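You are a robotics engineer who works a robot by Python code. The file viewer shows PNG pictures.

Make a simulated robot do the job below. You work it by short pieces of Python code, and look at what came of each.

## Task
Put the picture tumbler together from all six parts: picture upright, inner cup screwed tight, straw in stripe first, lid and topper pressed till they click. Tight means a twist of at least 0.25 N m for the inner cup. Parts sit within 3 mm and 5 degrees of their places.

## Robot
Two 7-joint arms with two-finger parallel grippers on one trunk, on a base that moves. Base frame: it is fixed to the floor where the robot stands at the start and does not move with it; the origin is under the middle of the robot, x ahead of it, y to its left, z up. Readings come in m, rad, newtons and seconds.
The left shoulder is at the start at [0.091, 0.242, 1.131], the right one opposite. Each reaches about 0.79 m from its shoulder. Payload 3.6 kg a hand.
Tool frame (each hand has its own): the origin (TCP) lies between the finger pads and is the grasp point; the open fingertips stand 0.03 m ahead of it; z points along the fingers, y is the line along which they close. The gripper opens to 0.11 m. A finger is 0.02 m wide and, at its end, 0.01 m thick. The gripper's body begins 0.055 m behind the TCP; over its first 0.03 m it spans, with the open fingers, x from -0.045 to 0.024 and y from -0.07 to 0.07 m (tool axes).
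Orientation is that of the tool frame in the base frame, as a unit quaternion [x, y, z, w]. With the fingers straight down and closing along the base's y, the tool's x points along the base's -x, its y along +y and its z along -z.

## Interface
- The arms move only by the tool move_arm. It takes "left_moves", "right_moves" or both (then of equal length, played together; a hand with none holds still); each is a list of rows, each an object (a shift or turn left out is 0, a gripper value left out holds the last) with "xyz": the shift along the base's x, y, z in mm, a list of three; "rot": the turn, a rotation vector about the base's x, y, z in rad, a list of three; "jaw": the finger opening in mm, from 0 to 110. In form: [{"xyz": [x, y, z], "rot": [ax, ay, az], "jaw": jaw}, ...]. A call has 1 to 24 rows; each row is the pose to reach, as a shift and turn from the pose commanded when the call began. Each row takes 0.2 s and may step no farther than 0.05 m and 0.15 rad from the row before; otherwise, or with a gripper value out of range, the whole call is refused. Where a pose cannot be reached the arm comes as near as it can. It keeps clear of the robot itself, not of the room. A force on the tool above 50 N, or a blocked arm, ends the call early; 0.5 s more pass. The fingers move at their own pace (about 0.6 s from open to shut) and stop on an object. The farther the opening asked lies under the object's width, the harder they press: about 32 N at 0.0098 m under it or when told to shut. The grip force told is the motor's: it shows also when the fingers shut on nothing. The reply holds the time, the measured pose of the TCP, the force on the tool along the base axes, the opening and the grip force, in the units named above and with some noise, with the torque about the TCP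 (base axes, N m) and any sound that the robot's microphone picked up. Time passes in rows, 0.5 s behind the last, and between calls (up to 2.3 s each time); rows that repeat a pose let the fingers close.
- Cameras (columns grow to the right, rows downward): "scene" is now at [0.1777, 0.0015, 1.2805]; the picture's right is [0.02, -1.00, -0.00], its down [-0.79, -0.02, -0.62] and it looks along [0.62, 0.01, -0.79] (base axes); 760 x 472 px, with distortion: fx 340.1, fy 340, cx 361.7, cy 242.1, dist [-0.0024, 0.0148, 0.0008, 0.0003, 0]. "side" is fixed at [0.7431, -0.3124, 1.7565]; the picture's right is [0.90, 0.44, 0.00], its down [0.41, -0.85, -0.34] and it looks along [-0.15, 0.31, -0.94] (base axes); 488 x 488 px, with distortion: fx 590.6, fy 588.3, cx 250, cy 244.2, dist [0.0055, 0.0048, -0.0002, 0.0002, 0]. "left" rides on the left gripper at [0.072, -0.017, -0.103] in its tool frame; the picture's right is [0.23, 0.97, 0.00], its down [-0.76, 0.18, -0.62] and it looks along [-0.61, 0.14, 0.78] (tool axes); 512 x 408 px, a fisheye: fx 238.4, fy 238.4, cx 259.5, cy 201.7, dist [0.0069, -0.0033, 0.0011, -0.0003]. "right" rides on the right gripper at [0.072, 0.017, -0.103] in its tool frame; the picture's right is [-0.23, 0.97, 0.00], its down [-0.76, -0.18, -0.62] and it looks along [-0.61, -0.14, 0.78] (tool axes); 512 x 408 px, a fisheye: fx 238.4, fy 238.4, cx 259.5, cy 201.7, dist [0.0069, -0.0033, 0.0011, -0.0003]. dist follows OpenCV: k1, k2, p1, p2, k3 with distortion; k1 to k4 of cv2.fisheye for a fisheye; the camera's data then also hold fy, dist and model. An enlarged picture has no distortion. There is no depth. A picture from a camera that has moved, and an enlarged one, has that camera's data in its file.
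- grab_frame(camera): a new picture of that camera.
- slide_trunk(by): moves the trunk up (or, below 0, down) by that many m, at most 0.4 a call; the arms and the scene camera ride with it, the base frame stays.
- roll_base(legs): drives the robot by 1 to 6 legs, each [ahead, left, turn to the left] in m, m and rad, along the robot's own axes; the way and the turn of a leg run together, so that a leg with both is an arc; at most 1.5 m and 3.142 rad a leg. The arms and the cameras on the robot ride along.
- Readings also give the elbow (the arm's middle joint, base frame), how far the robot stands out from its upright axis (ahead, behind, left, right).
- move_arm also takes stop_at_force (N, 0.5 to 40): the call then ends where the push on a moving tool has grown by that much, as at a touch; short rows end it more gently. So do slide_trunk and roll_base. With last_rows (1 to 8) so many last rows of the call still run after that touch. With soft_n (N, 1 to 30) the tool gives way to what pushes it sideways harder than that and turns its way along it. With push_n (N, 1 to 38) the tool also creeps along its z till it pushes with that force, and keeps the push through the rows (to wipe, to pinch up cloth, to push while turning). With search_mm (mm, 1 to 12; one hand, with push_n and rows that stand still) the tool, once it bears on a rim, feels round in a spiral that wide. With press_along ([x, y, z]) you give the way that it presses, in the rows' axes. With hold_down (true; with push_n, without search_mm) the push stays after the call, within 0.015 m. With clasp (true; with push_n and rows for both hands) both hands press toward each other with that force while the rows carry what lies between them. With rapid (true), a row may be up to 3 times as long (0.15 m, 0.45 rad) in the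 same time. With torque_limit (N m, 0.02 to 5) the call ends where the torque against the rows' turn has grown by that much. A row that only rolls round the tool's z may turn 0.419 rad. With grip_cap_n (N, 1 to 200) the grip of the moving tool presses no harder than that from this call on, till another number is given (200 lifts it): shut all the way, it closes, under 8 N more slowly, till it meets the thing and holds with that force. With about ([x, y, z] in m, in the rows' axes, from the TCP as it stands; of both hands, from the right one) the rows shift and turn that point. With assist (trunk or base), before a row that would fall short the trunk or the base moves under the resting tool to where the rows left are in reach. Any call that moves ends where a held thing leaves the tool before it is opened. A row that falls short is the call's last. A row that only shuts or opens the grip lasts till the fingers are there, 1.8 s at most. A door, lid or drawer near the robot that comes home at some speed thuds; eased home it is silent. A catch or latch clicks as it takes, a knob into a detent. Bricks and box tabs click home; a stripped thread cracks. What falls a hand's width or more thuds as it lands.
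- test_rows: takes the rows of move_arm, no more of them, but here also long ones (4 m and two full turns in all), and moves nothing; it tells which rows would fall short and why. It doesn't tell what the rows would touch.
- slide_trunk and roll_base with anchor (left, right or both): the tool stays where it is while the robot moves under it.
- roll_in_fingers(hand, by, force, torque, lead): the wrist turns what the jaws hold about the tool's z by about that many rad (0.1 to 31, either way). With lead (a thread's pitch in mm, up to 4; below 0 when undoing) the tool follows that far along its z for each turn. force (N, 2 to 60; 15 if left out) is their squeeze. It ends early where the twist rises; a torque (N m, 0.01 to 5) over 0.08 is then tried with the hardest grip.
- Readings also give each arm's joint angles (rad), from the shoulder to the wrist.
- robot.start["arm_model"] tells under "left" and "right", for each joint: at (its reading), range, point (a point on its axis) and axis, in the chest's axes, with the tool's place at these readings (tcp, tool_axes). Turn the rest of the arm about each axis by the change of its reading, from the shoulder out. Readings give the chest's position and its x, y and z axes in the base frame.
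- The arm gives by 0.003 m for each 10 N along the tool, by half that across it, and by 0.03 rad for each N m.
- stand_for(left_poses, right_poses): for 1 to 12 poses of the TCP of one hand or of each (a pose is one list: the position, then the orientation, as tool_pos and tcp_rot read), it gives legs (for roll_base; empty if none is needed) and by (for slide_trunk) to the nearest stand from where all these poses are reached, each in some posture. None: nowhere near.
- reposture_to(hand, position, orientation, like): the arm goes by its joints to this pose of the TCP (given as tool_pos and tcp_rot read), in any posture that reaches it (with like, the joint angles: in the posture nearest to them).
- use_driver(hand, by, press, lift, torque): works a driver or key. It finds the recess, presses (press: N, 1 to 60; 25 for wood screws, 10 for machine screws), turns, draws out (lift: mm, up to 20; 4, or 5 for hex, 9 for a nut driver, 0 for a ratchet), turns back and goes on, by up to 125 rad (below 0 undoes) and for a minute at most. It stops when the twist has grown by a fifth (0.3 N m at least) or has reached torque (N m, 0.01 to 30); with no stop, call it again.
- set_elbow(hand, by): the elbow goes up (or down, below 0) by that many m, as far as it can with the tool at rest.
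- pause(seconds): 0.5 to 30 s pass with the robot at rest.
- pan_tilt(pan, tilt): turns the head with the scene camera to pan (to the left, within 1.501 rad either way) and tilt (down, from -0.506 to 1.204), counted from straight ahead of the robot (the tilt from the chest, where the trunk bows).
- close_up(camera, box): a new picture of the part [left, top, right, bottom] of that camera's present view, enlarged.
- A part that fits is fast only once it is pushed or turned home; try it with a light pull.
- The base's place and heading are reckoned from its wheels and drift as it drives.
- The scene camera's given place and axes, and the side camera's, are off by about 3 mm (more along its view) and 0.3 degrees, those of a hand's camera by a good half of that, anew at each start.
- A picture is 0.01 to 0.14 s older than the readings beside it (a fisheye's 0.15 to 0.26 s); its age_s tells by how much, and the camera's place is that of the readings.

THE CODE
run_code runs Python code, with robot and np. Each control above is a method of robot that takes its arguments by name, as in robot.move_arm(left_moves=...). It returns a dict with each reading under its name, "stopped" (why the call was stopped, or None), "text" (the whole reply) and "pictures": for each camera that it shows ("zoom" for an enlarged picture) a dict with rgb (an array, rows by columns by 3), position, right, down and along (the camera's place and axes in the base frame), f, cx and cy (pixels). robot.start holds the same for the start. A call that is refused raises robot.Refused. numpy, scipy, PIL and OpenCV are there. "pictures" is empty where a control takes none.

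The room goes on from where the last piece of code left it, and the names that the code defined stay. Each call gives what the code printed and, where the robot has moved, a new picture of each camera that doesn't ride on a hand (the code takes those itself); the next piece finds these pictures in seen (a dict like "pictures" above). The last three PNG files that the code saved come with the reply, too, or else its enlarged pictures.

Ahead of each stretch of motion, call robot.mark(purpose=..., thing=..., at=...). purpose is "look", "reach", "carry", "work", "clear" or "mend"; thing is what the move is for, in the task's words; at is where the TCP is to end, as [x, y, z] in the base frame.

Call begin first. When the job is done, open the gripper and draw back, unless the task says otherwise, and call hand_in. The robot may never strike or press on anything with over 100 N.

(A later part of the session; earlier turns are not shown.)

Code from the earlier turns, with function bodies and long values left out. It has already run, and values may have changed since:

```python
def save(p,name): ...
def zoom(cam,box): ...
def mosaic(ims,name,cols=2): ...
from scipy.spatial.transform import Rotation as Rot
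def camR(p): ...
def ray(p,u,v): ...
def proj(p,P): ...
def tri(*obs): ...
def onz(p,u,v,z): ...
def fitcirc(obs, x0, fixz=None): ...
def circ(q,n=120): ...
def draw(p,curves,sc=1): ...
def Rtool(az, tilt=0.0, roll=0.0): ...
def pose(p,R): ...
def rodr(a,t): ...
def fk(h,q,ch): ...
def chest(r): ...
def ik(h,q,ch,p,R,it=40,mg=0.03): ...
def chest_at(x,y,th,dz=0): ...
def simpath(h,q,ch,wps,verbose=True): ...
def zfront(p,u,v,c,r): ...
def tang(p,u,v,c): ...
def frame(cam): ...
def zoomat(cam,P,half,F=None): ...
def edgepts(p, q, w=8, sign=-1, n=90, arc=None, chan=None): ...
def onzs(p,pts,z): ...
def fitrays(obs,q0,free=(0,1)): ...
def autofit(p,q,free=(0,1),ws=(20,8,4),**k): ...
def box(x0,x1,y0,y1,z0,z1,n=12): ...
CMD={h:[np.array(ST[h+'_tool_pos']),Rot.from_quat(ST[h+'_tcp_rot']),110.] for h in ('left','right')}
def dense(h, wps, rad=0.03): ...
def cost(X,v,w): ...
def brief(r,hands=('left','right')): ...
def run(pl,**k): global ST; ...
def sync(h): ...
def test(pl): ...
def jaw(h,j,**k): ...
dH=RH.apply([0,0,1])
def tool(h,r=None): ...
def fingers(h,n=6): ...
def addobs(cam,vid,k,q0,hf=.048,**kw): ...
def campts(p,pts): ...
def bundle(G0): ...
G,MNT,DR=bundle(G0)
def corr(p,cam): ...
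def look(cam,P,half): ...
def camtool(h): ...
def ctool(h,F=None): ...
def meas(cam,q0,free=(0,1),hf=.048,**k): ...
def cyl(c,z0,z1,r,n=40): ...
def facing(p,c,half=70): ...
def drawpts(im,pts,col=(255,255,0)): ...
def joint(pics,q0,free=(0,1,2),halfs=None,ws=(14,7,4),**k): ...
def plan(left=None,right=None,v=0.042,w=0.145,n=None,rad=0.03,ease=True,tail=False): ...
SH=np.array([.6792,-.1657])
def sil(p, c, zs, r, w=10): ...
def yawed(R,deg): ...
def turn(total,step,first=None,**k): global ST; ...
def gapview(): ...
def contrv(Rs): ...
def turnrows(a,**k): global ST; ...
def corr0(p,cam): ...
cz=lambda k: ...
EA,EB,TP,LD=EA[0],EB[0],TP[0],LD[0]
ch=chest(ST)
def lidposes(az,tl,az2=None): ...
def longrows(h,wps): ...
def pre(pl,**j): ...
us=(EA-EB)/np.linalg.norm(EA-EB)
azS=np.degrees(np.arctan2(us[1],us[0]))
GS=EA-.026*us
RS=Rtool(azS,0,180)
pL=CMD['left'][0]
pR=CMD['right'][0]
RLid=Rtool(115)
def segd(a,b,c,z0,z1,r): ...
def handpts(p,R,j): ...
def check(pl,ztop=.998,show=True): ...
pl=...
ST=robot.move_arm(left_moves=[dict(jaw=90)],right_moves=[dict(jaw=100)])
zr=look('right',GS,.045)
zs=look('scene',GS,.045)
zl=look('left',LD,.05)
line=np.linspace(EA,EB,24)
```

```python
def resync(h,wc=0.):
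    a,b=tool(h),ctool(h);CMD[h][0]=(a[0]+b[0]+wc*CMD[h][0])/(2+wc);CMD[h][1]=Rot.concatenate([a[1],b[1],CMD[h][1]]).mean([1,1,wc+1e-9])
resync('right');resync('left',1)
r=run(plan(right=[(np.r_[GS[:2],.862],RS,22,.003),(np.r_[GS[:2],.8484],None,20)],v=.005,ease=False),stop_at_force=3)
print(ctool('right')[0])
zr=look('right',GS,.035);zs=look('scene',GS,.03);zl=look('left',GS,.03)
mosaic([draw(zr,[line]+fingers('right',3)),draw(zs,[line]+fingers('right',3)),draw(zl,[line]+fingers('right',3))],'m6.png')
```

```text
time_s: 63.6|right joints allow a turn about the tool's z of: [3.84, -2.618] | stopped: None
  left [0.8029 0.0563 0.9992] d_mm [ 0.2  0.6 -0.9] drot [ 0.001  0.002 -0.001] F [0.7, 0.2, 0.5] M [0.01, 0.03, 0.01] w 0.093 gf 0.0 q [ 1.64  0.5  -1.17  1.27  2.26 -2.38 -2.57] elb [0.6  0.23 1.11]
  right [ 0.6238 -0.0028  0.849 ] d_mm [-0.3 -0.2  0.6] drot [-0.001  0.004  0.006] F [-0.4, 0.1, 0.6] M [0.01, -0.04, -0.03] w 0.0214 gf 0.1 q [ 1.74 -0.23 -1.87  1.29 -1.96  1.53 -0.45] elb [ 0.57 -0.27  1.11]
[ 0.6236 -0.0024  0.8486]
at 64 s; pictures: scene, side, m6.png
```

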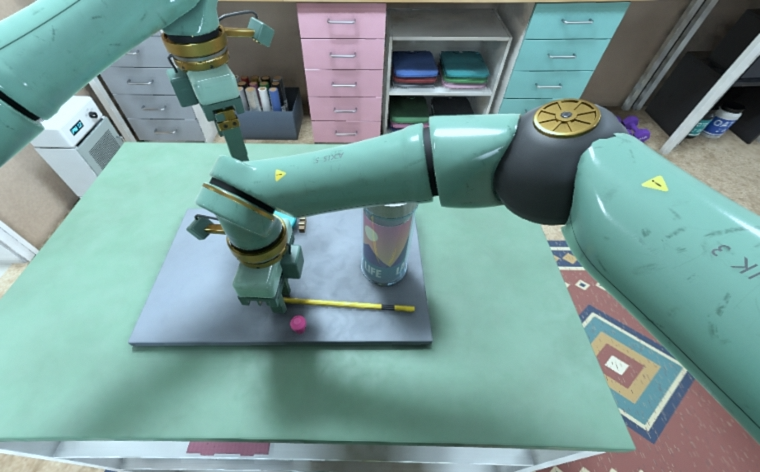

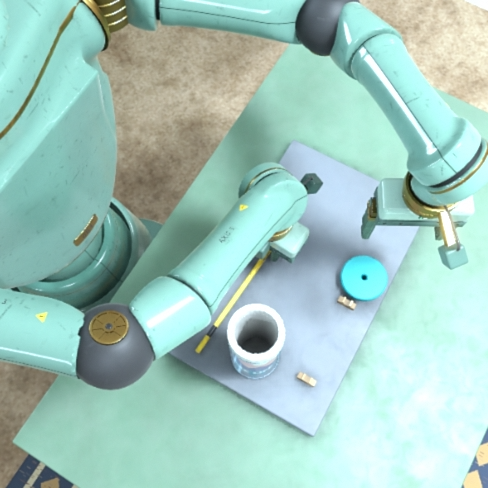

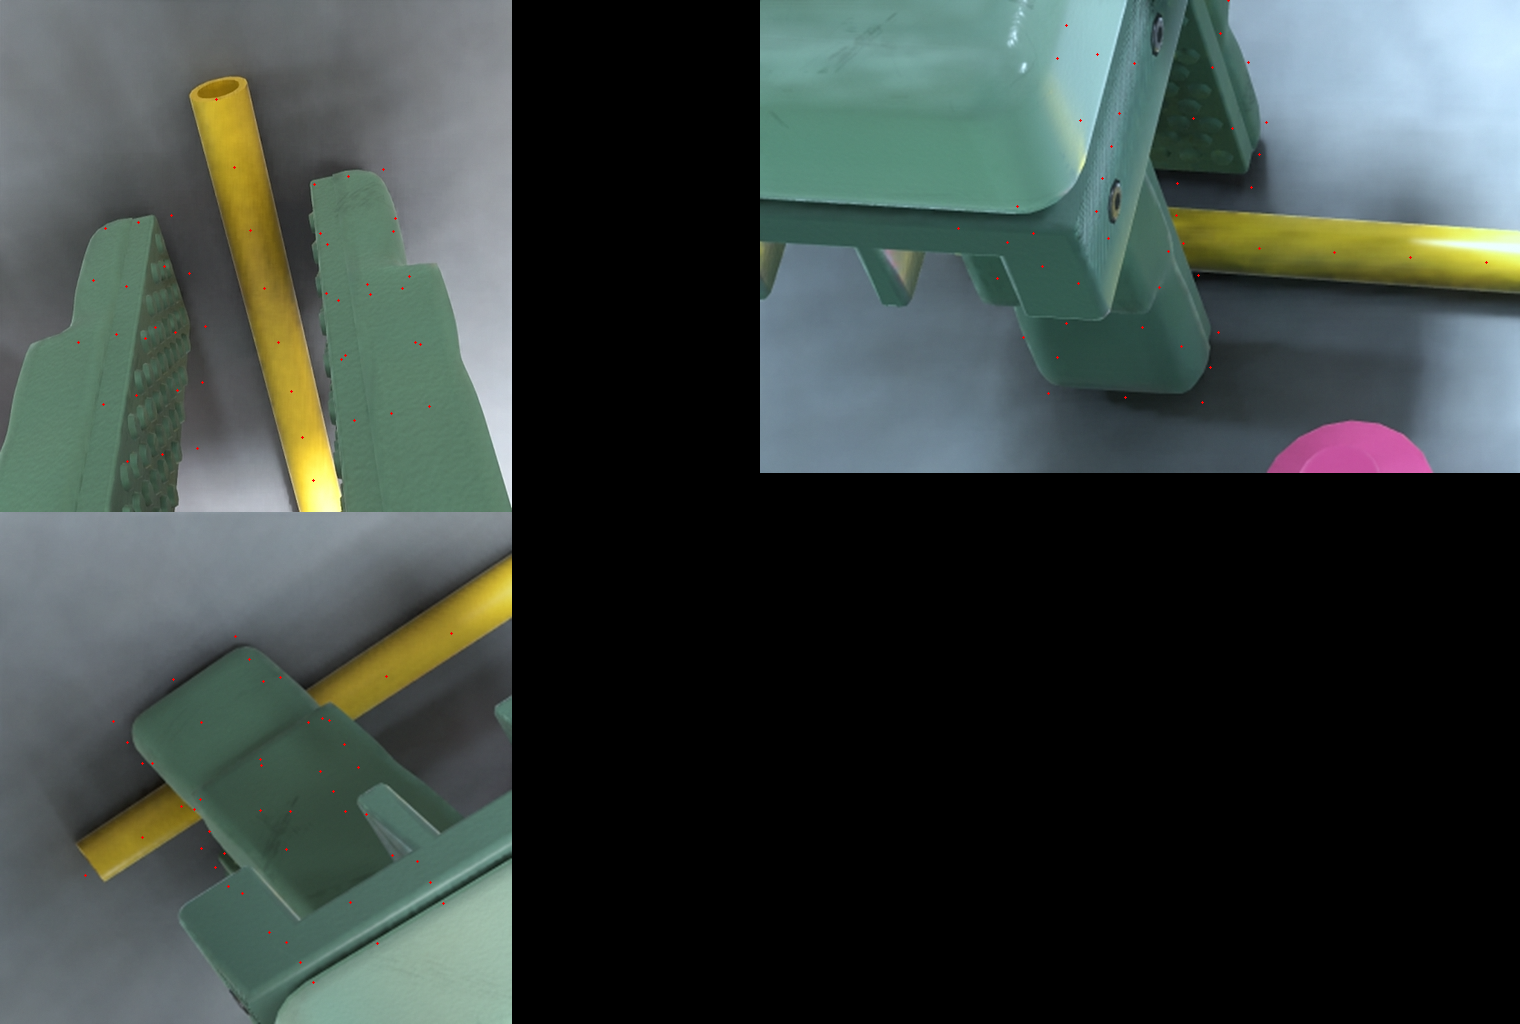

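```python
p=CMD['right'][0]+[0,0,-.0007]
run(({'right_moves':[dict(xyz=[0,0,-.7],jaw=16),dict(xyz=[0,0,-.7],jaw=0)]},{'right':[p,RS,0]}),grip_cap_n=14)
zr=look('right',GS,.035);zs=look('scene',GS,.03)
mosaic([draw(zr,[line]),draw(zs,[line])],'m6.png')
RI=Rtool(62,90,180);dI=RI.apply([0,0,1])
pl=plan(left=[(np.r_[LD[:2]+[.016,.03],.985],None,None,.01),(np.r_[LD[:2]+[.001,0],.92],RLid,92,.03),(np.r_[LD[:2]+[.001,0],.882],None,90)],
        right=[(p+[-.012,0,.07],None,None,.04),([.565,-.07,1.06],Rtool(78,30,180),None,.06),([.575,-.29,1.19],RI,None)],tail=True)
test(pl);check(pl)
for row in pl[0]['right_moves']:
    P=CMD['right'][0]+np.array(row['xyz'])/1000;R=Rot.from_rotvec(row['rot'])*RS;S=R.apply([[t,0,.026] for t in np.linspace(0,-.204,20)])+P
    print(S[-1],round(np.hypot(np.clip(np.linalg.norm(S[:,:2]-SH,axis=1)-.038,0,None),np.clip(S[:,2]-.998,0,None)).min(),3))
```

```text
time_s: 64.8|right joints allow a turn about the tool's z of: [3.84, -2.618] | stopped: None
  left [0.8029 0.0565 0.9991] d_mm [ 0.2  0.8 -1. ] drot [ 0.001  0.002 -0.001] F [1.2, -0.1, -0.5] M [0.02, 0.01, -0.01] w 0.093 gf 0.1 q [ 1.64  0.5  -1.17  1.27  2.26 -2.38 -2.57] elb [0.6  0.23 1.11]
  right [ 0.6229 -0.0016  0.8475] d_mm [-1.2  1.  -0.2] drot [-0.002 -0.001  0.006] F [0.3, 0.3, 0.3] M [0.04, 0.01, -0.03] w 0.007 gf 17.2 q [ 1.74 -0.23 -1.87  1.3  -1.96  1.52 -0.44] elb [ 0.57 -0.27  1.11]
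rows [15, 15] every row is in reach
0 l [0.802 0.054 0.995] e0 hand 153 fore 284 | r [ 0.62  -0.003  0.872] e0 hand 84 fore 111 |  hh 57 ff 186 hf 119
1 l [0.801 0.051 0.986] e0 hand 147 fore 275 | r [ 0.612 -0.006  0.912] e0 hand 83 fore 139 |  hh 64 ff 177 hf 111
2 l [0.799 0.047 0.977] e0 hand 141 fore 267 | r [ 0.601 -0.018  0.95 ] e0 hand 70 fore 162 |  hh 71 ff 200 hf 100
3 l [0.797 0.043 0.968] e0 hand 135 fore 258 | r [ 0.589 -0.035  0.986] e0 hand 60 fore 186 |  hh 89 ff 225 hf 121
4 l [0.795 0.039 0.96 ] e0 hand 129 fore 249 | r [ 0.578 -0.053  1.022] e0 hand 74 fore 211 |  hh 114 ff 251 hf 151
5 l [0.793 0.035 0.951] e0 hand 124 fore 241 | r [ 0.57  -0.075  1.053] e0 hand 93 fore 235 |  hh 149 ff 282 hf 193
6 l [0.792 0.031 0.943] e0 hand 119 fore 232 | r [ 0.567 -0.101  1.076] e0 hand 96 fore 254 |  hh 164 ff 313 hf 228
7 l [0.79  0.028 0.934] e0 hand 115 fore 224 | r [ 0.568 -0.129  1.095] e0 hand 97 fore 269 |  hh 179 ff 342 hf 238
8 l [0.788 0.025 0.925] e0 hand 111 fore 216 | r [ 0.569 -0.158  1.112] e0 hand 105 fore 285 |  hh 200 ff 370 hf 251
9 l [0.787 0.022 0.916] e0 hand 107 fore 209 | r [ 0.57  -0.187  1.129] e0 hand 120 fore 303 |  hh 226 ff 399 hf 268
10 l [0.786 0.021 0.906] e0 hand 105 fore 203 | r [ 0.572 -0.216  1.146] e0 hand 140 fore 322 |  hh 248 ff 428 hf 290
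11 l [0.786 0.021 0.897] e0 hand 105 fore 198 | r [ 0.573 -0.245  1.164] e0 hand 163 fore 340 |  hh 271 ff 457 hf 317
12 l [0.786 0.021 0.887] e0 hand 105 fore 194 | r [ 0.574 -0.274  1.181] e0 hand 189 fore 358 |  hh 299 ff 485 hf 345
13 l [0.786 0.021 0.882] e0 hand 105 fore 192 | r [ 0.575 -0.289  1.189] e0 hand 203 fore 366 |  hh 314 ff 498 hf 360
14 l [0.786 0.021 0.882] e0 hand 105 fore 192 | r [ 0.575 -0.29   1.19 ] e0 hand 204 fore 367 |  hh 315 ff 499 hf 361
[ 0.5919 -0.2047  0.8461] 0.043
[ 0.5835 -0.2069  0.8818] 0.051
[ 0.5709 -0.2151  0.9   ] 0.062
[ 0.5571 -0.2233  0.9101] 0.073
[ 0.5443 -0.2287  0.921 ] 0.083
[ 0.5365 -0.2347  0.9277] 0.087
[ 0.5347 -0.2414  0.93  ] 0.086
[ 0.5381 -0.2484  0.93  ] 0.084
[ 0.5441 -0.254   0.9318] 0.086
[ 0.5514 -0.258   0.9371] 0.09
[ 0.5601 -0.2609  0.946 ] 0.095
[ 0.57   -0.2633  0.9587] 0.1
[ 0.581  -0.2656  0.9754] 0.1
[ 0.5867 -0.2669  0.9852] 0.099
[ 0.5872 -0.267   0.986 ] 0.099
at 65 s; pictures: scene, side, m6.png
```

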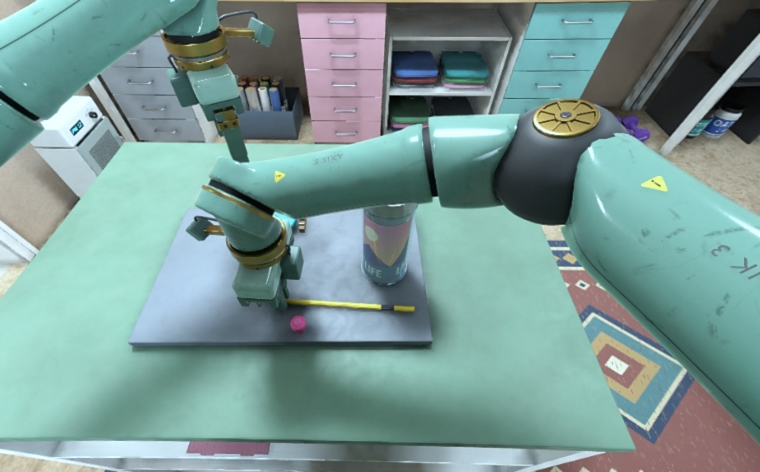

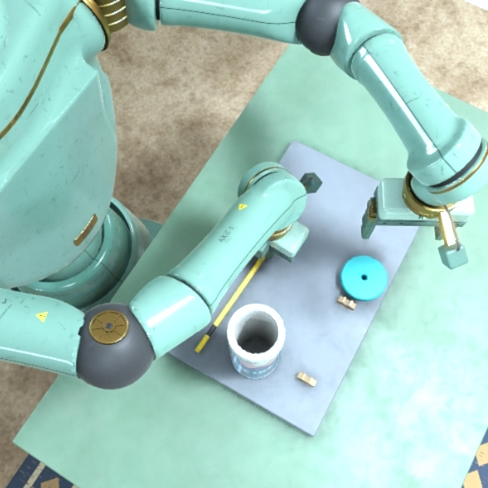

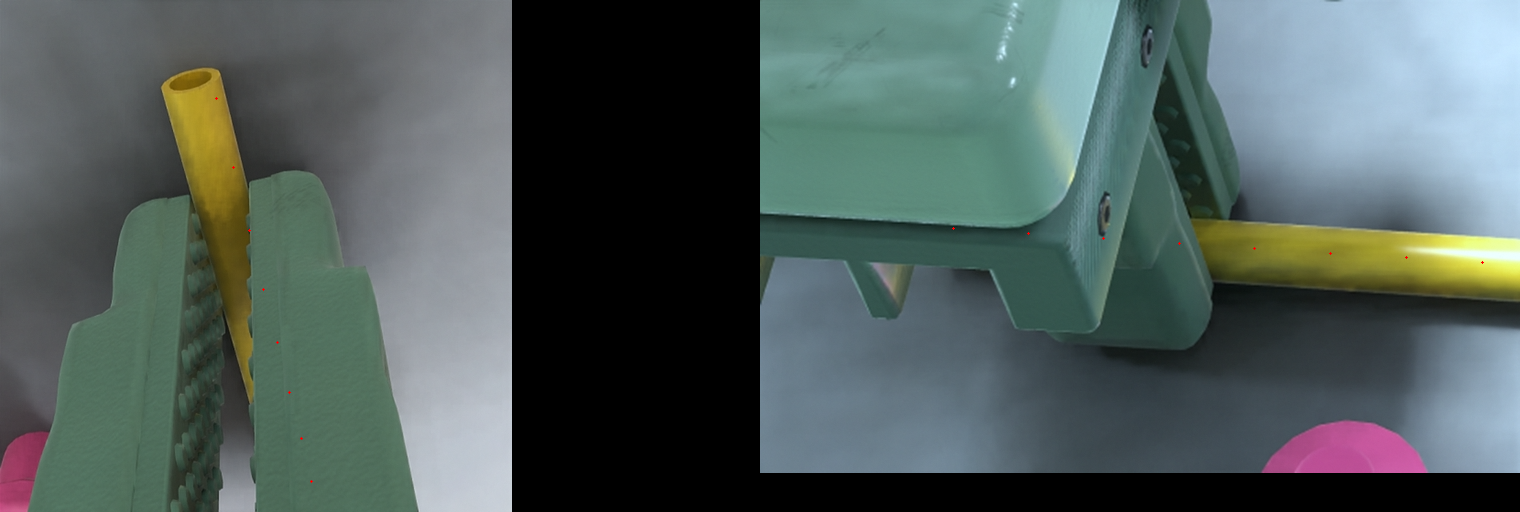

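```python
pl=plan(left=[(np.r_[LD[:2]+[.016,.03],.985],None,None,.01),(np.r_[LD[:2]+[.001,0],.92],RLid,92,.03),(np.r_[LD[:2]+[.001,0],.880],None,90)],
        right=[(p+[-.010,0,.07],None,None,.04),([.565,-.07,1.07],Rtool(78,30,180),None,.06),([.578,-.29,1.22],RI,None)],tail=True)
robot.mark(purpose='carry',thing='straw',at=[.578,-.29,1.22])
run(pl)
q,z,pts=meas('left',G['lid'],free=(0,1,2));p_,R=ctool('left');print('lid - tcp',q[:3]-p_,p_);q2,z2,_=meas('scene',G['lid'])
P,R=tool('right');S=R.apply([[t,0,.026] for t in np.linspace(0.026,-.204,24)])+P
mosaic([draw(z,[circ(q,30)]),draw(z2,[circ(q2,30)]+fingers('left',3)),draw(look('scene',S[12],.13),[S]),draw(look('side',S[12],.07),[S])],'m6.png')
zz=[look(c,np.r_[SH,.99],.05) for c in ('scene','side')]
qc,i1=joint(zz,np.r_[SH,.9968,.0369])
```

```text
time_s: 68.4|left joints allow a turn about the tool's z of: [0.524, -6.109]|right joints allow a turn about the tool's z of: [3.665, -2.618] | stopped: None
  left [0.7861 0.0211 0.8798] d_mm [-0.1  0.3 -0.2] drot [ 0.003  0.005 -0.002] F [0.6, 0.9, 0.1] M [0.02, 0.02, -0.02] w 0.0902 gf 0.0 q [ 1.38  0.44 -1.13  1.33  1.92 -2.16 -2.66] elb [0.59 0.22 1.03]
  right [ 0.5784 -0.2891  1.2211] d_mm [0.4 0.9 1.1] drot [-0.008 -0.     0.004] F [-0.3, 0.5, -0.6] M [-0.02, 0.02, 0.02] w 0.0069 gf 17.0 q [ 1.09  1.33 -0.47  2.39 -1.12  0.51 -0.45] elb [ 0.32 -0.65  1.1 ]
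  left [0.7872 0.0179 0.8406 0.0358] 0.09 28
lid - tcp [ 0.001  -0.0029 -0.0391] [0.7862 0.0208 0.8798]
  scene [0.7812 0.0192 0.8371 0.0358] 0.25 30
[ 0.6795 -0.1664  0.9976  0.0369] 0.05 [90, 82]
at 68 s; pictures: scene, side, m6.png
```

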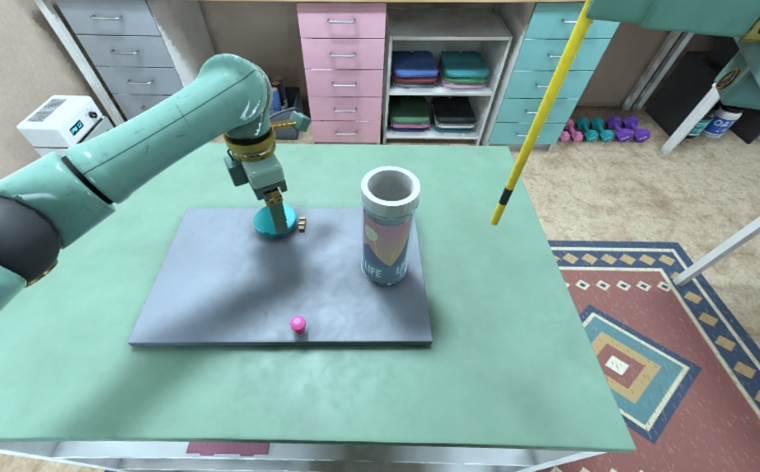

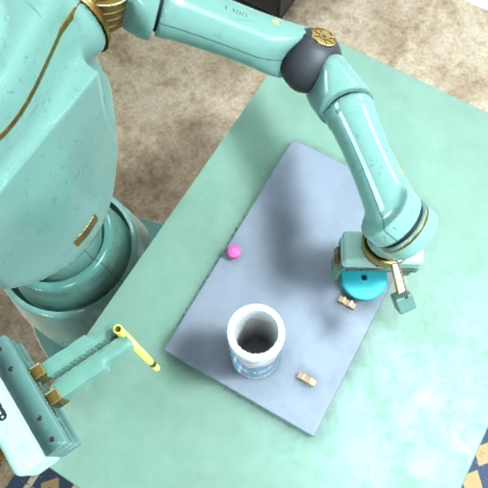

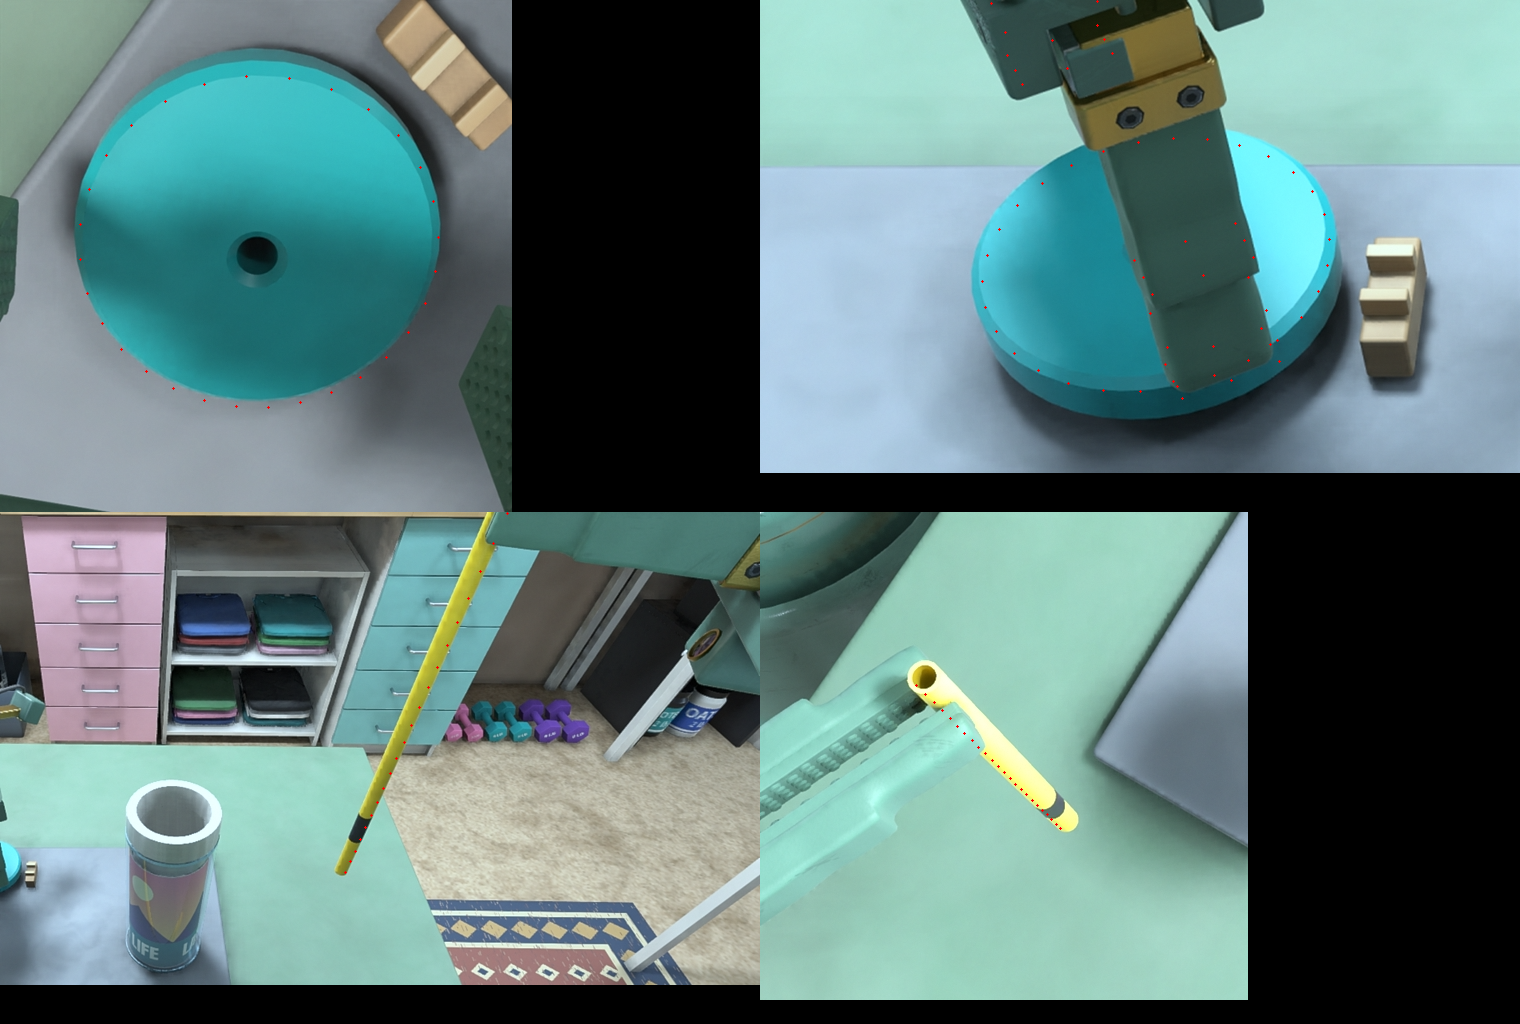

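```python
h=onz(z,257,259,.837);print('hole by hand cam',h,h-p_)
SH=qc[:2].copy()
xy=CMD['left'][0][:2]+np.clip((h-p_)[:2],-.002,.002)
robot.mark(purpose='reach',thing='lid',at=[float(xy[0]),float(xy[1]),.858])
run(plan(left=[(np.r_[xy,.858],Rot.from_rotvec([-.002,-.003,0])*RLid,86)],v=.014))
jaw('left',0,grip_cap_n=14)
z=look('left',LD,.048);z2=look('scene',LD,.048);zd=look('side',LD,.048);p_,R=ctool('left')
mosaic([draw(z,[circ(G['lid'],30),[LD]]),draw(z2,[circ(G['lid'],30)]),draw(zd,[circ(G['lid'],30)])],'m6.png')
pl=plan(left=[(np.r_[xy+[-.01,-.015],1.02],None,None,.08),(np.r_[SH+[.02,.035],1.058],None,None,.03),(np.r_[SH,1.045],None,None)],tail=True);test(pl);check(pl)
```

```text
hole by hand cam [0.7872 0.0184 0.837 ] [ 0.001  -0.0024 -0.0428]
time_s: 69.6|left joints allow a turn about the tool's z of: [0.349, -6.109] | stopped: None
  left [0.7867 0.0193 0.8571] d_mm [-0.5  0.5 -0.9] drot [ 0.001  0.001 -0.002] F [0.0, 0.2, -0.7] M [0.0, -0.02, 0.0] w 0.086 gf 0.0 q [ 1.33  0.43 -1.12  1.31  1.84 -2.1  -2.71] elb [0.59 0.22 1.02]
  right [ 0.5784 -0.289   1.221 ] d_mm [0.4 1.  1. ] drot [-0.006  0.001  0.004] F [0.1, 0.6, -0.4] M [-0.01, -0.04, 0.01] w 0.0069 gf 17.1 q [ 1.09  1.33 -0.47  2.39 -1.12  0.51 -0.45] elb [ 0.32 -0.65  1.1 ]
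time_s: 71.1|left joints allow a turn about the tool's z of: [0.349, -6.109] | stopped: None
  left [0.788  0.0198 0.8584] d_mm [0.8 1.  0.4] drot [ 0.002 -0.001 -0.002] F [0.3, -0.1, 1.2] M [0.04, 0.01, 0.0] w 0.0753 gf 11.6 q [ 1.33  0.43 -1.12  1.3   1.84 -2.1  -2.72] elb [0.59 0.22 1.02]
  right [ 0.5783 -0.2891  1.221 ] d_mm [0.3 0.9 1. ] drot [-0.007  0.001  0.003] F [-0.2, 0.0, 0.0] M [0.03, -0.04, 0.03] w 0.0069 gf 17.0 q [ 1.09  1.33 -0.47  2.39 -1.12  0.51 -0.45] elb [ 0.32 -0.65  1.1 ]
rows [11] every row is in reach
0 l [0.786 0.017 0.881] e0 hand 102 fore 188 | r [ 0.578 -0.29   1.22 ] e0 hand 230 fore 382 |  hh 328 ff 503 hf 367
1 l [0.783 0.013 0.918] e0 hand 99 fore 202 | r [ 0.578 -0.29   1.22 ] e0 hand 230 fore 382 |  hh 304 ff 489 hf 350
2 l [0.781 0.009 0.956] e0 hand 96 fore 221 | r [ 0.578 -0.29   1.22 ] e0 hand 230 fore 382 |  hh 282 ff 477 hf 337
3 l [ 0.774 -0.002  0.991] e0 hand 95 fore 237 | r [ 0.578 -0.29   1.22 ] e0 hand 230 fore 382 |  hh 257 ff 459 hf 318
4 l [ 0.761 -0.024  1.019] e0 hand 95 fore 245 | r [ 0.578 -0.29   1.22 ] e0 hand 230 fore 382 |  hh 226 ff 432 hf 292
5 l [ 0.744 -0.053  1.036] e0 hand 76 fore 245 | r [ 0.578 -0.29   1.22 ] e0 hand 230 fore 382 |  hh 191 ff 399 hf 258
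6 l [ 0.726 -0.085  1.045] e0 hand 43 fore 241 | r [ 0.578 -0.29   1.22 ] e0 hand 230 fore 382 |  hh 157 ff 362 hf 222
7 l [ 0.708 -0.117  1.053] e0 hand 26 fore 239 | r [ 0.578 -0.29   1.22 ] e0 hand 230 fore 382 |  hh 126 ff 325 hf 185
8 l [ 0.689 -0.15   1.051] e0 hand 23 fore 230 | r [ 0.578 -0.29   1.22 ] e0 hand 230 fore 382 |  hh 96 ff 288 hf 148
9 l [ 0.68  -0.165  1.045] e0 hand 17 fore 222 | r [ 0.578 -0.29   1.22 ] e0 hand 230 fore 382 |  hh 84 ff 270 hf 130
10 l [ 0.68  -0.166  1.045] e0 hand 17 fore 222 | r [ 0.578 -0.29   1.22 ] e0 hand 230 fore 382 |  hh 83 ff 269 hf 128
at 71 s; pictures: scene, side, m6.png
```

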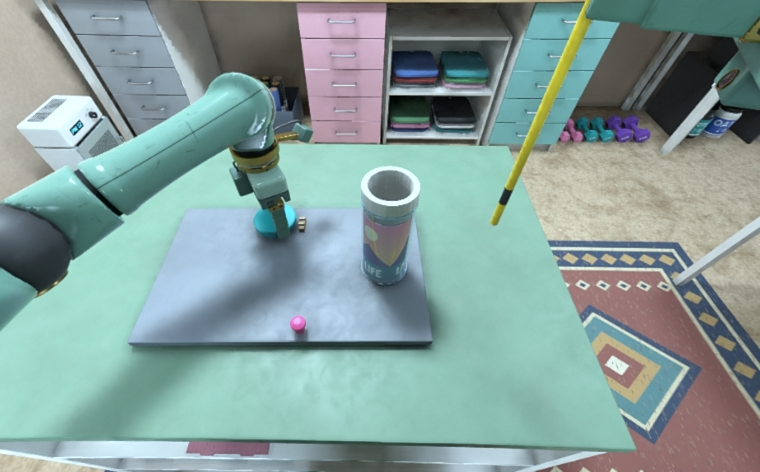

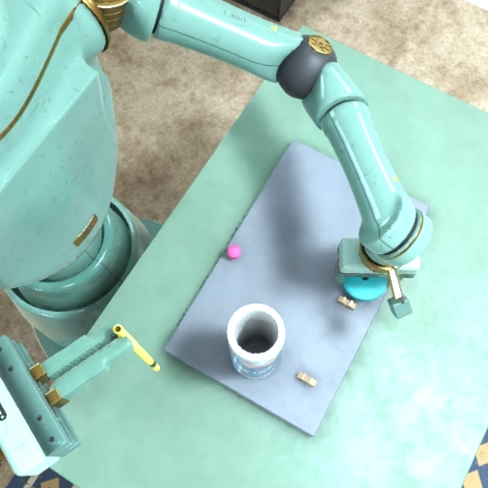

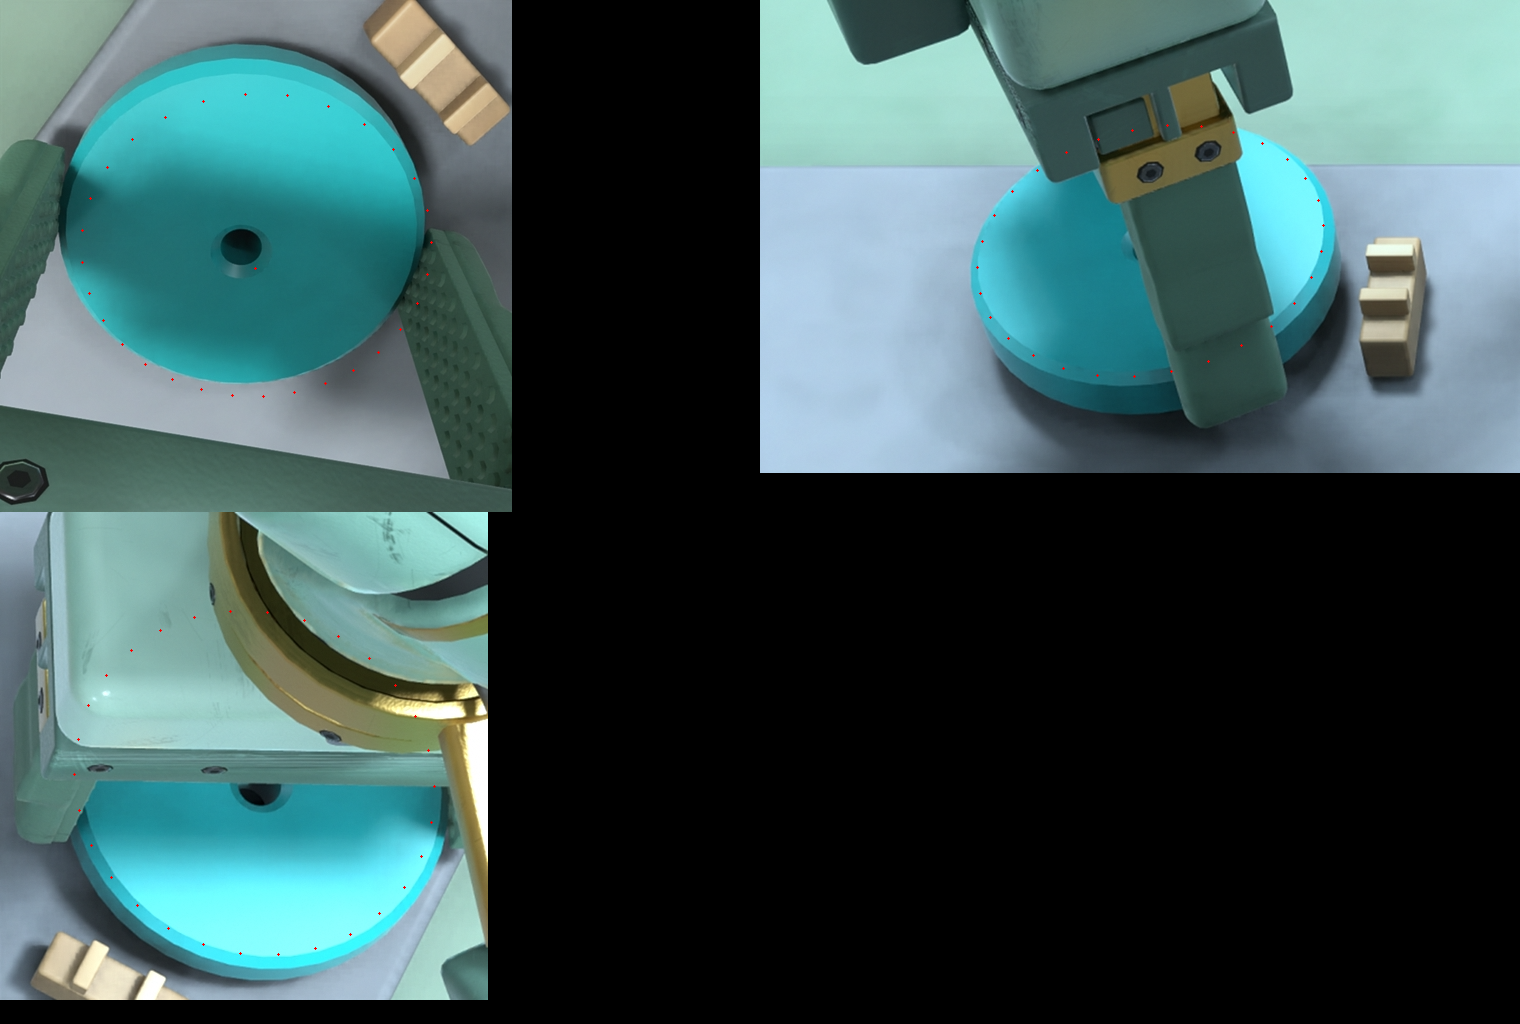

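```python
robot.mark(purpose='carry',thing='lid',at=[.680,-.166,1.033])
run(plan(left=[(np.r_[xy+[-.01,-.015],1.03],None,None,.08),(np.r_[SH+[.018,.03],1.066],None,None,.03),(np.r_[SH+[.001,0],1.045],None,None)],tail=True))
p_,R=tool('left');ZZ={}
for cam in ('scene','side','left'):
    ZZ[cam]=look(cam,np.r_[SH,1.005],.05)
qc,i1=joint([ZZ['scene'],ZZ['side']],np.r_[SH,.9976,.0369],free=(0,1),halfs=[60,70],ws=(6,3))
ql,i2=joint([ZZ['scene'],ZZ['side']],np.r_[SH,p_[2]-.021,.0358],halfs=[None,80],ws=(10,5,3),chan=[0,.5,.5])
print((ql-qc)*1000)
mosaic(i1+i2+[ZZ['left']['rgb']],'m6.png')
```

```text
time_s: 74.4|left joints allow a turn about the tool's z of: [1.396, -5.76] | stopped: None
  left [ 0.6822 -0.1651  1.0453] d_mm [1.7 1.3 0.3] drot [ 0.002 -0.004 -0.002] F [-0.8, 0.1, -0.3] M [-0.01, 0.03, -0.05] w 0.0753 gf 11.5 q [ 1.85  0.08 -1.36  1.38  2.43 -2.26 -2.07] elb [0.61 0.1  1.16]
  right [ 0.5784 -0.2892  1.2209] d_mm [0.4 0.8 0.9] drot [-0.009  0.001  0.001] F [-0.3, 1.3, 0.2] M [-0.03, 0.04, -0.01] w 0.0069 gf 16.5 q [ 1.09  1.33 -0.47  2.39 -1.12  0.51 -0.45] elb [ 0.32 -0.65  1.1 ]
[ 0.6788 -0.1672  0.9976  0.0369] 0.11 [3]
[ 0.6806 -0.1666  1.0237  0.0358] 0.28 [16, 18]
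[ 1.8395  0.5941 26.0909 -1.1   ]
at 74 s; pictures: scene, side, m6.png
```

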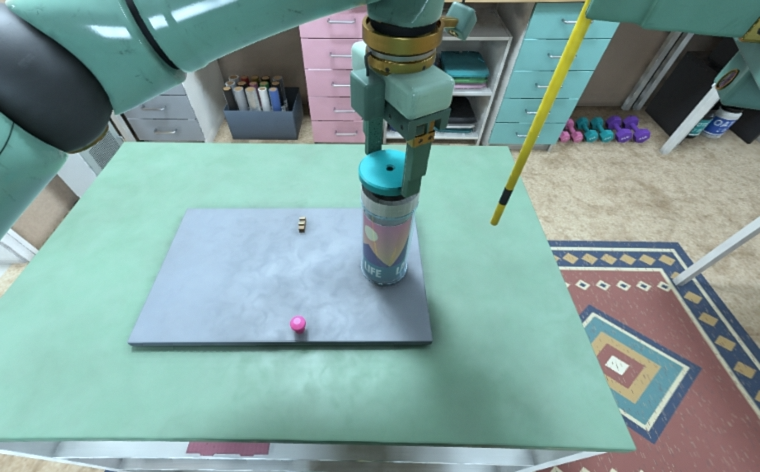

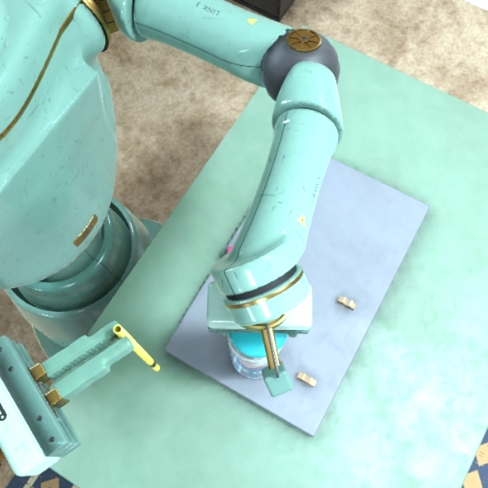

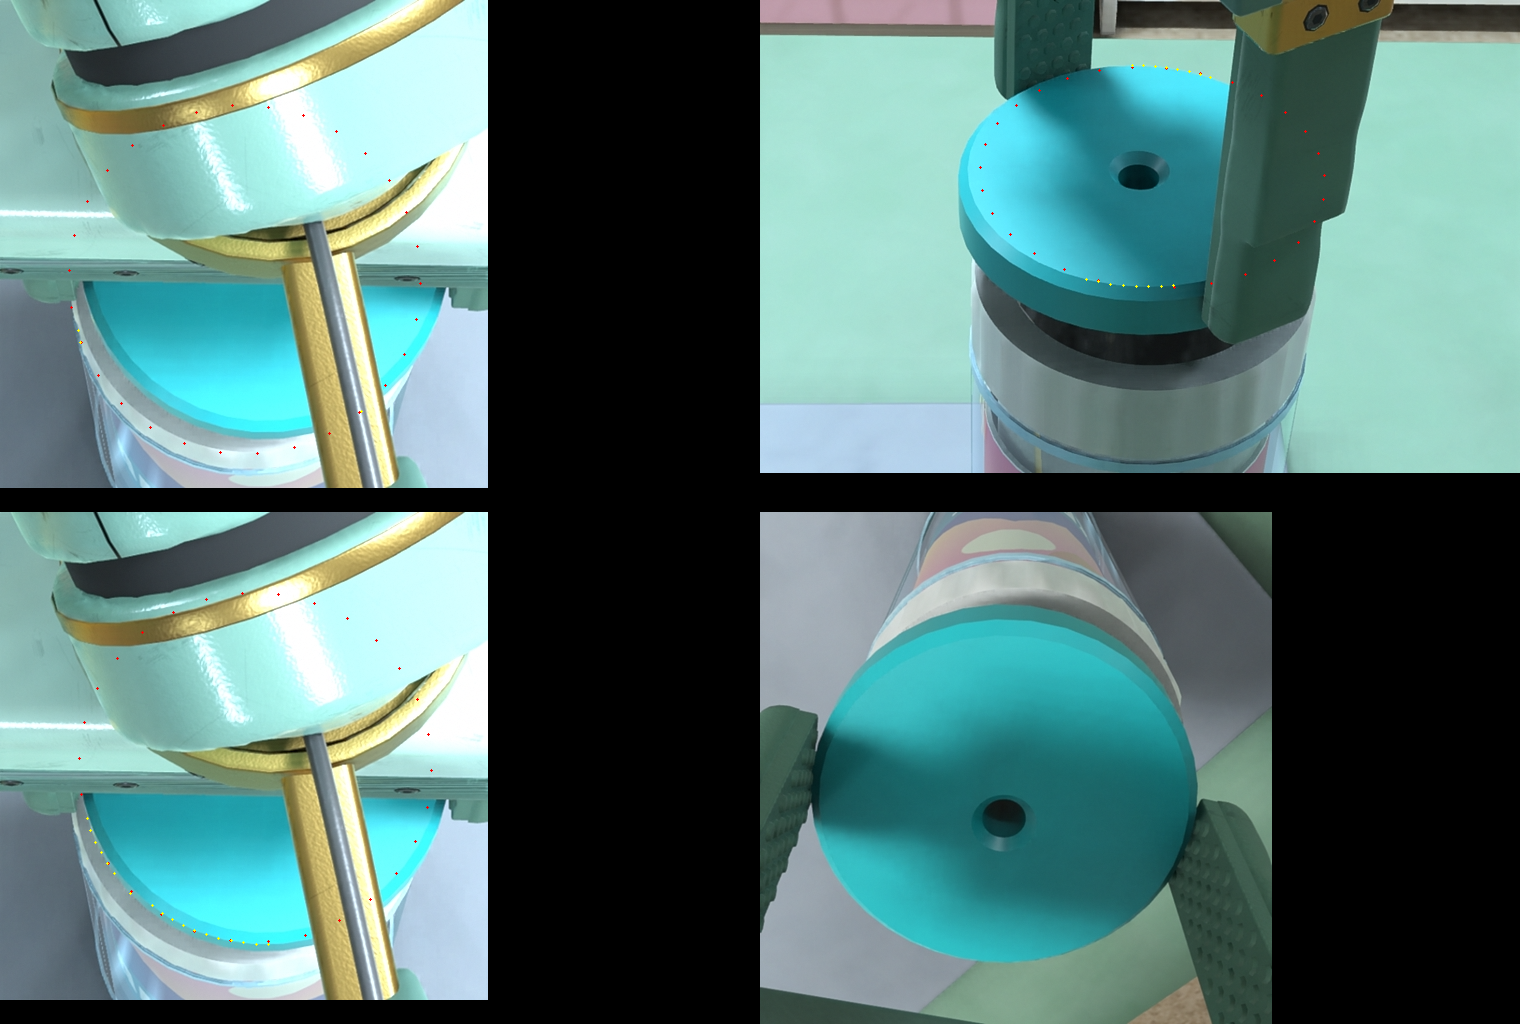

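```python
def boost(p,g=4):
    p=dict(p);p['rgb']=p['rgb'].astype(float)*g;return p
def joint(pics,q0,free=(0,1,2),halfs=None,ws=(14,7,4),g=3,**k):
    q=np.array(q0,float)
    for w in ws:
        obs=[(p,edgepts(boost(p,g),q,w,arc=facing(p,q,h) if h else None,**k)) for p,h in zip(pics,halfs or [None]*len(pics))]
        obs=[o for o in obs if len(o[1])];q,e=fitrays(obs,q,free)
    print(q,e,[len(o[1]) for o in obs]);return q,[drawpts(draw(p,[circ(q,30)]),pts) for p,pts in obs]
h=onz(ZZ['scene'],380,169,1.0243);print(h)
qs,i1=joint([ZZ['scene'],ZZ['side']],np.r_[SH,.9976,.0369],halfs=[70,75],ws=(6,4,3),sign=1)
ql,i2=joint([ZZ['scene'],ZZ['side']],np.r_[h,.0358],halfs=[None,80],ws=(5,4,3),chan=[0,.5,.5])
print((ql-qs)*1000)
mosaic(i1+i2,'m6.png')
```

```text
[ 0.6807 -0.1641  1.0243]
[ 0.6796 -0.1663  0.9976  0.0369] 0.04 [35, 24]
[ 0.6816 -0.164   1.0235  0.0358] 0.06 [55, 22]
[ 1.9558  2.3149 25.9197 -1.1   ]
at 74 s; pictures: m6.png
```

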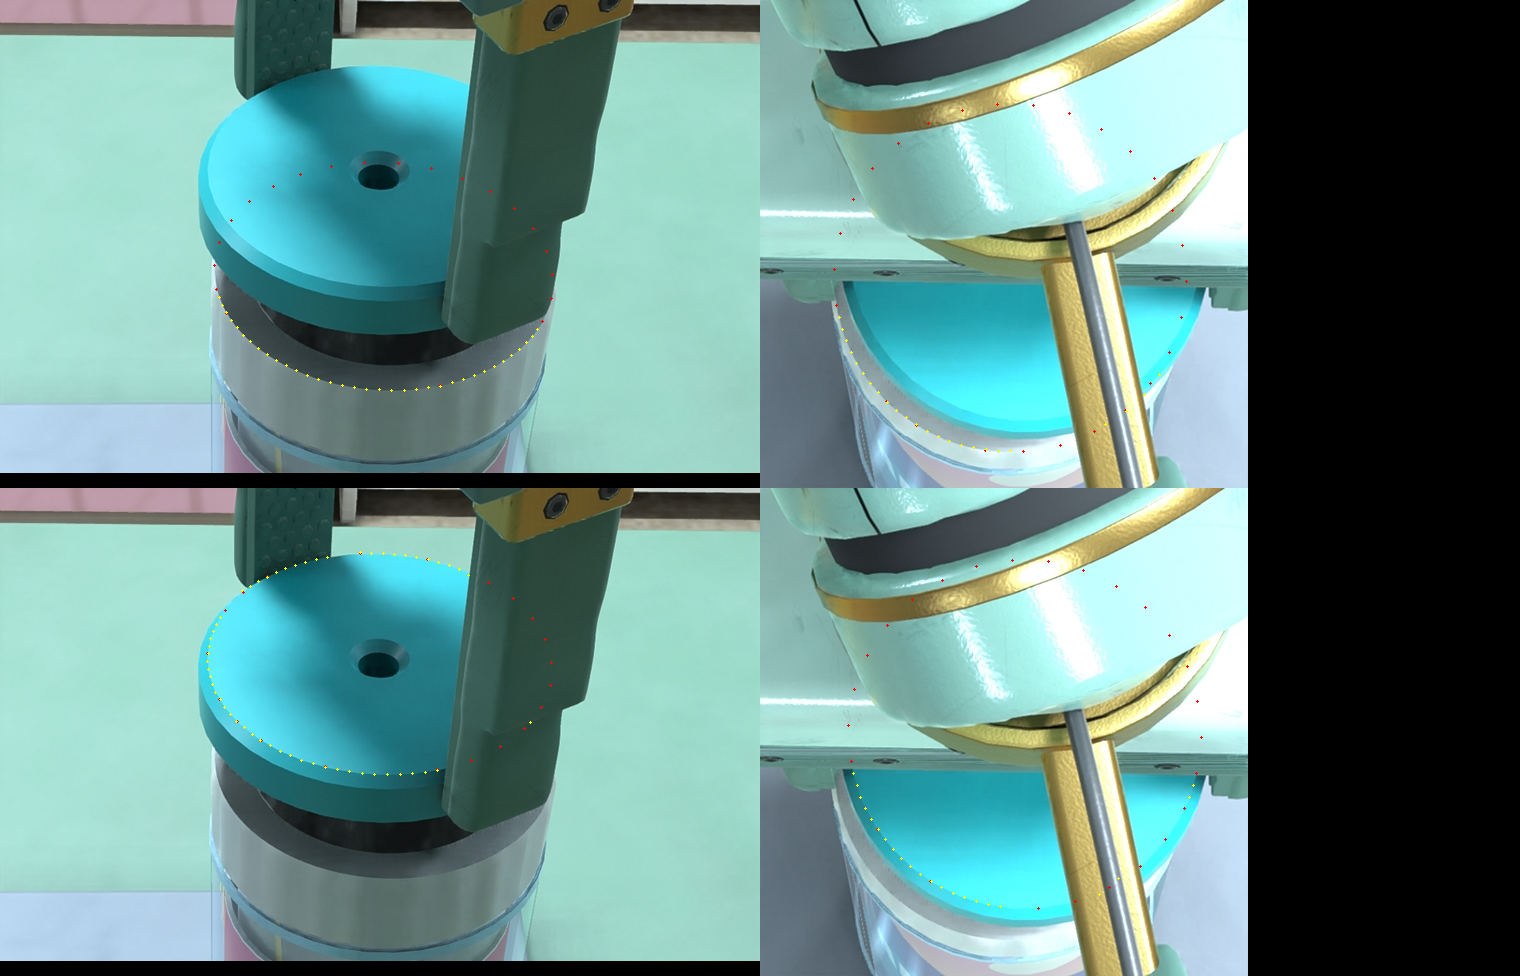

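```python
p0=CMD['left'][0].copy();xy=p0[:2]+[-.002,-.0023]
r=run(plan(left=[(np.r_[xy,p0[2]-.003],Rot.from_rotvec([-.001,.003,0])*CMD['left'][1],None,.001),(np.r_[xy,p0[2]-.0155],None,None)],v=.0022,ease=False),stop_at_force=2.5)
p_,R=tool('left');ZZ={}
for cam in ('scene','side','left'):
    ZZ[cam]=look(cam,np.r_[SH,1.0],.05)
ql,i2=joint([ZZ['scene'],ZZ['side']],np.r_[SH,p_[2]-.0215,.0358],halfs=[None,80],ws=(7,4,3),chan=[0,.5,.5])
mosaic(i2+[ZZ['left']['rgb']],'m6.png')
```

```text
time_s: 76.8|left joints allow a turn about the tool's z of: [1.396, -5.76]|stopped in row 8 (left hand): the force on the tool changed by as much as was asked; the commanded pose now lies on the row's line, as far along as the tool got | stopped: stopped in row 8 (left hand): the force on the tool changed by as much as was asked; the commanded pose now lies on the row's line, as far along as the tool got
  left [ 0.68   -0.1676  1.0313] d_mm [1.5 1.1 1.8] drot [ 0.005 -0.001 -0.002] F [0.5, 0.0, 0.5] M [-0.01, -0.04, -0.05] w 0.0753 gf 11.5 q [ 1.82  0.08 -1.37  1.39  2.4  -2.24 -2.06] elb [0.62 0.1  1.16]
  right [ 0.5785 -0.2887  1.2206] d_mm [0.5 1.3 0.6] drot [-0.007  0.001  0.003] F [-1.0, -0.2, 0.0] M [-0.02, -0.02, -0.02] w 0.0069 gf 16.9 q [ 1.1   1.33 -0.48  2.39 -1.13  0.51 -0.44] elb [ 0.32 -0.65  1.1 ]
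[ 0.6784 -0.1662  1.0101  0.0358] 0.08 [57, 30]
at 77 s; pictures: scene, side, m6.png
```

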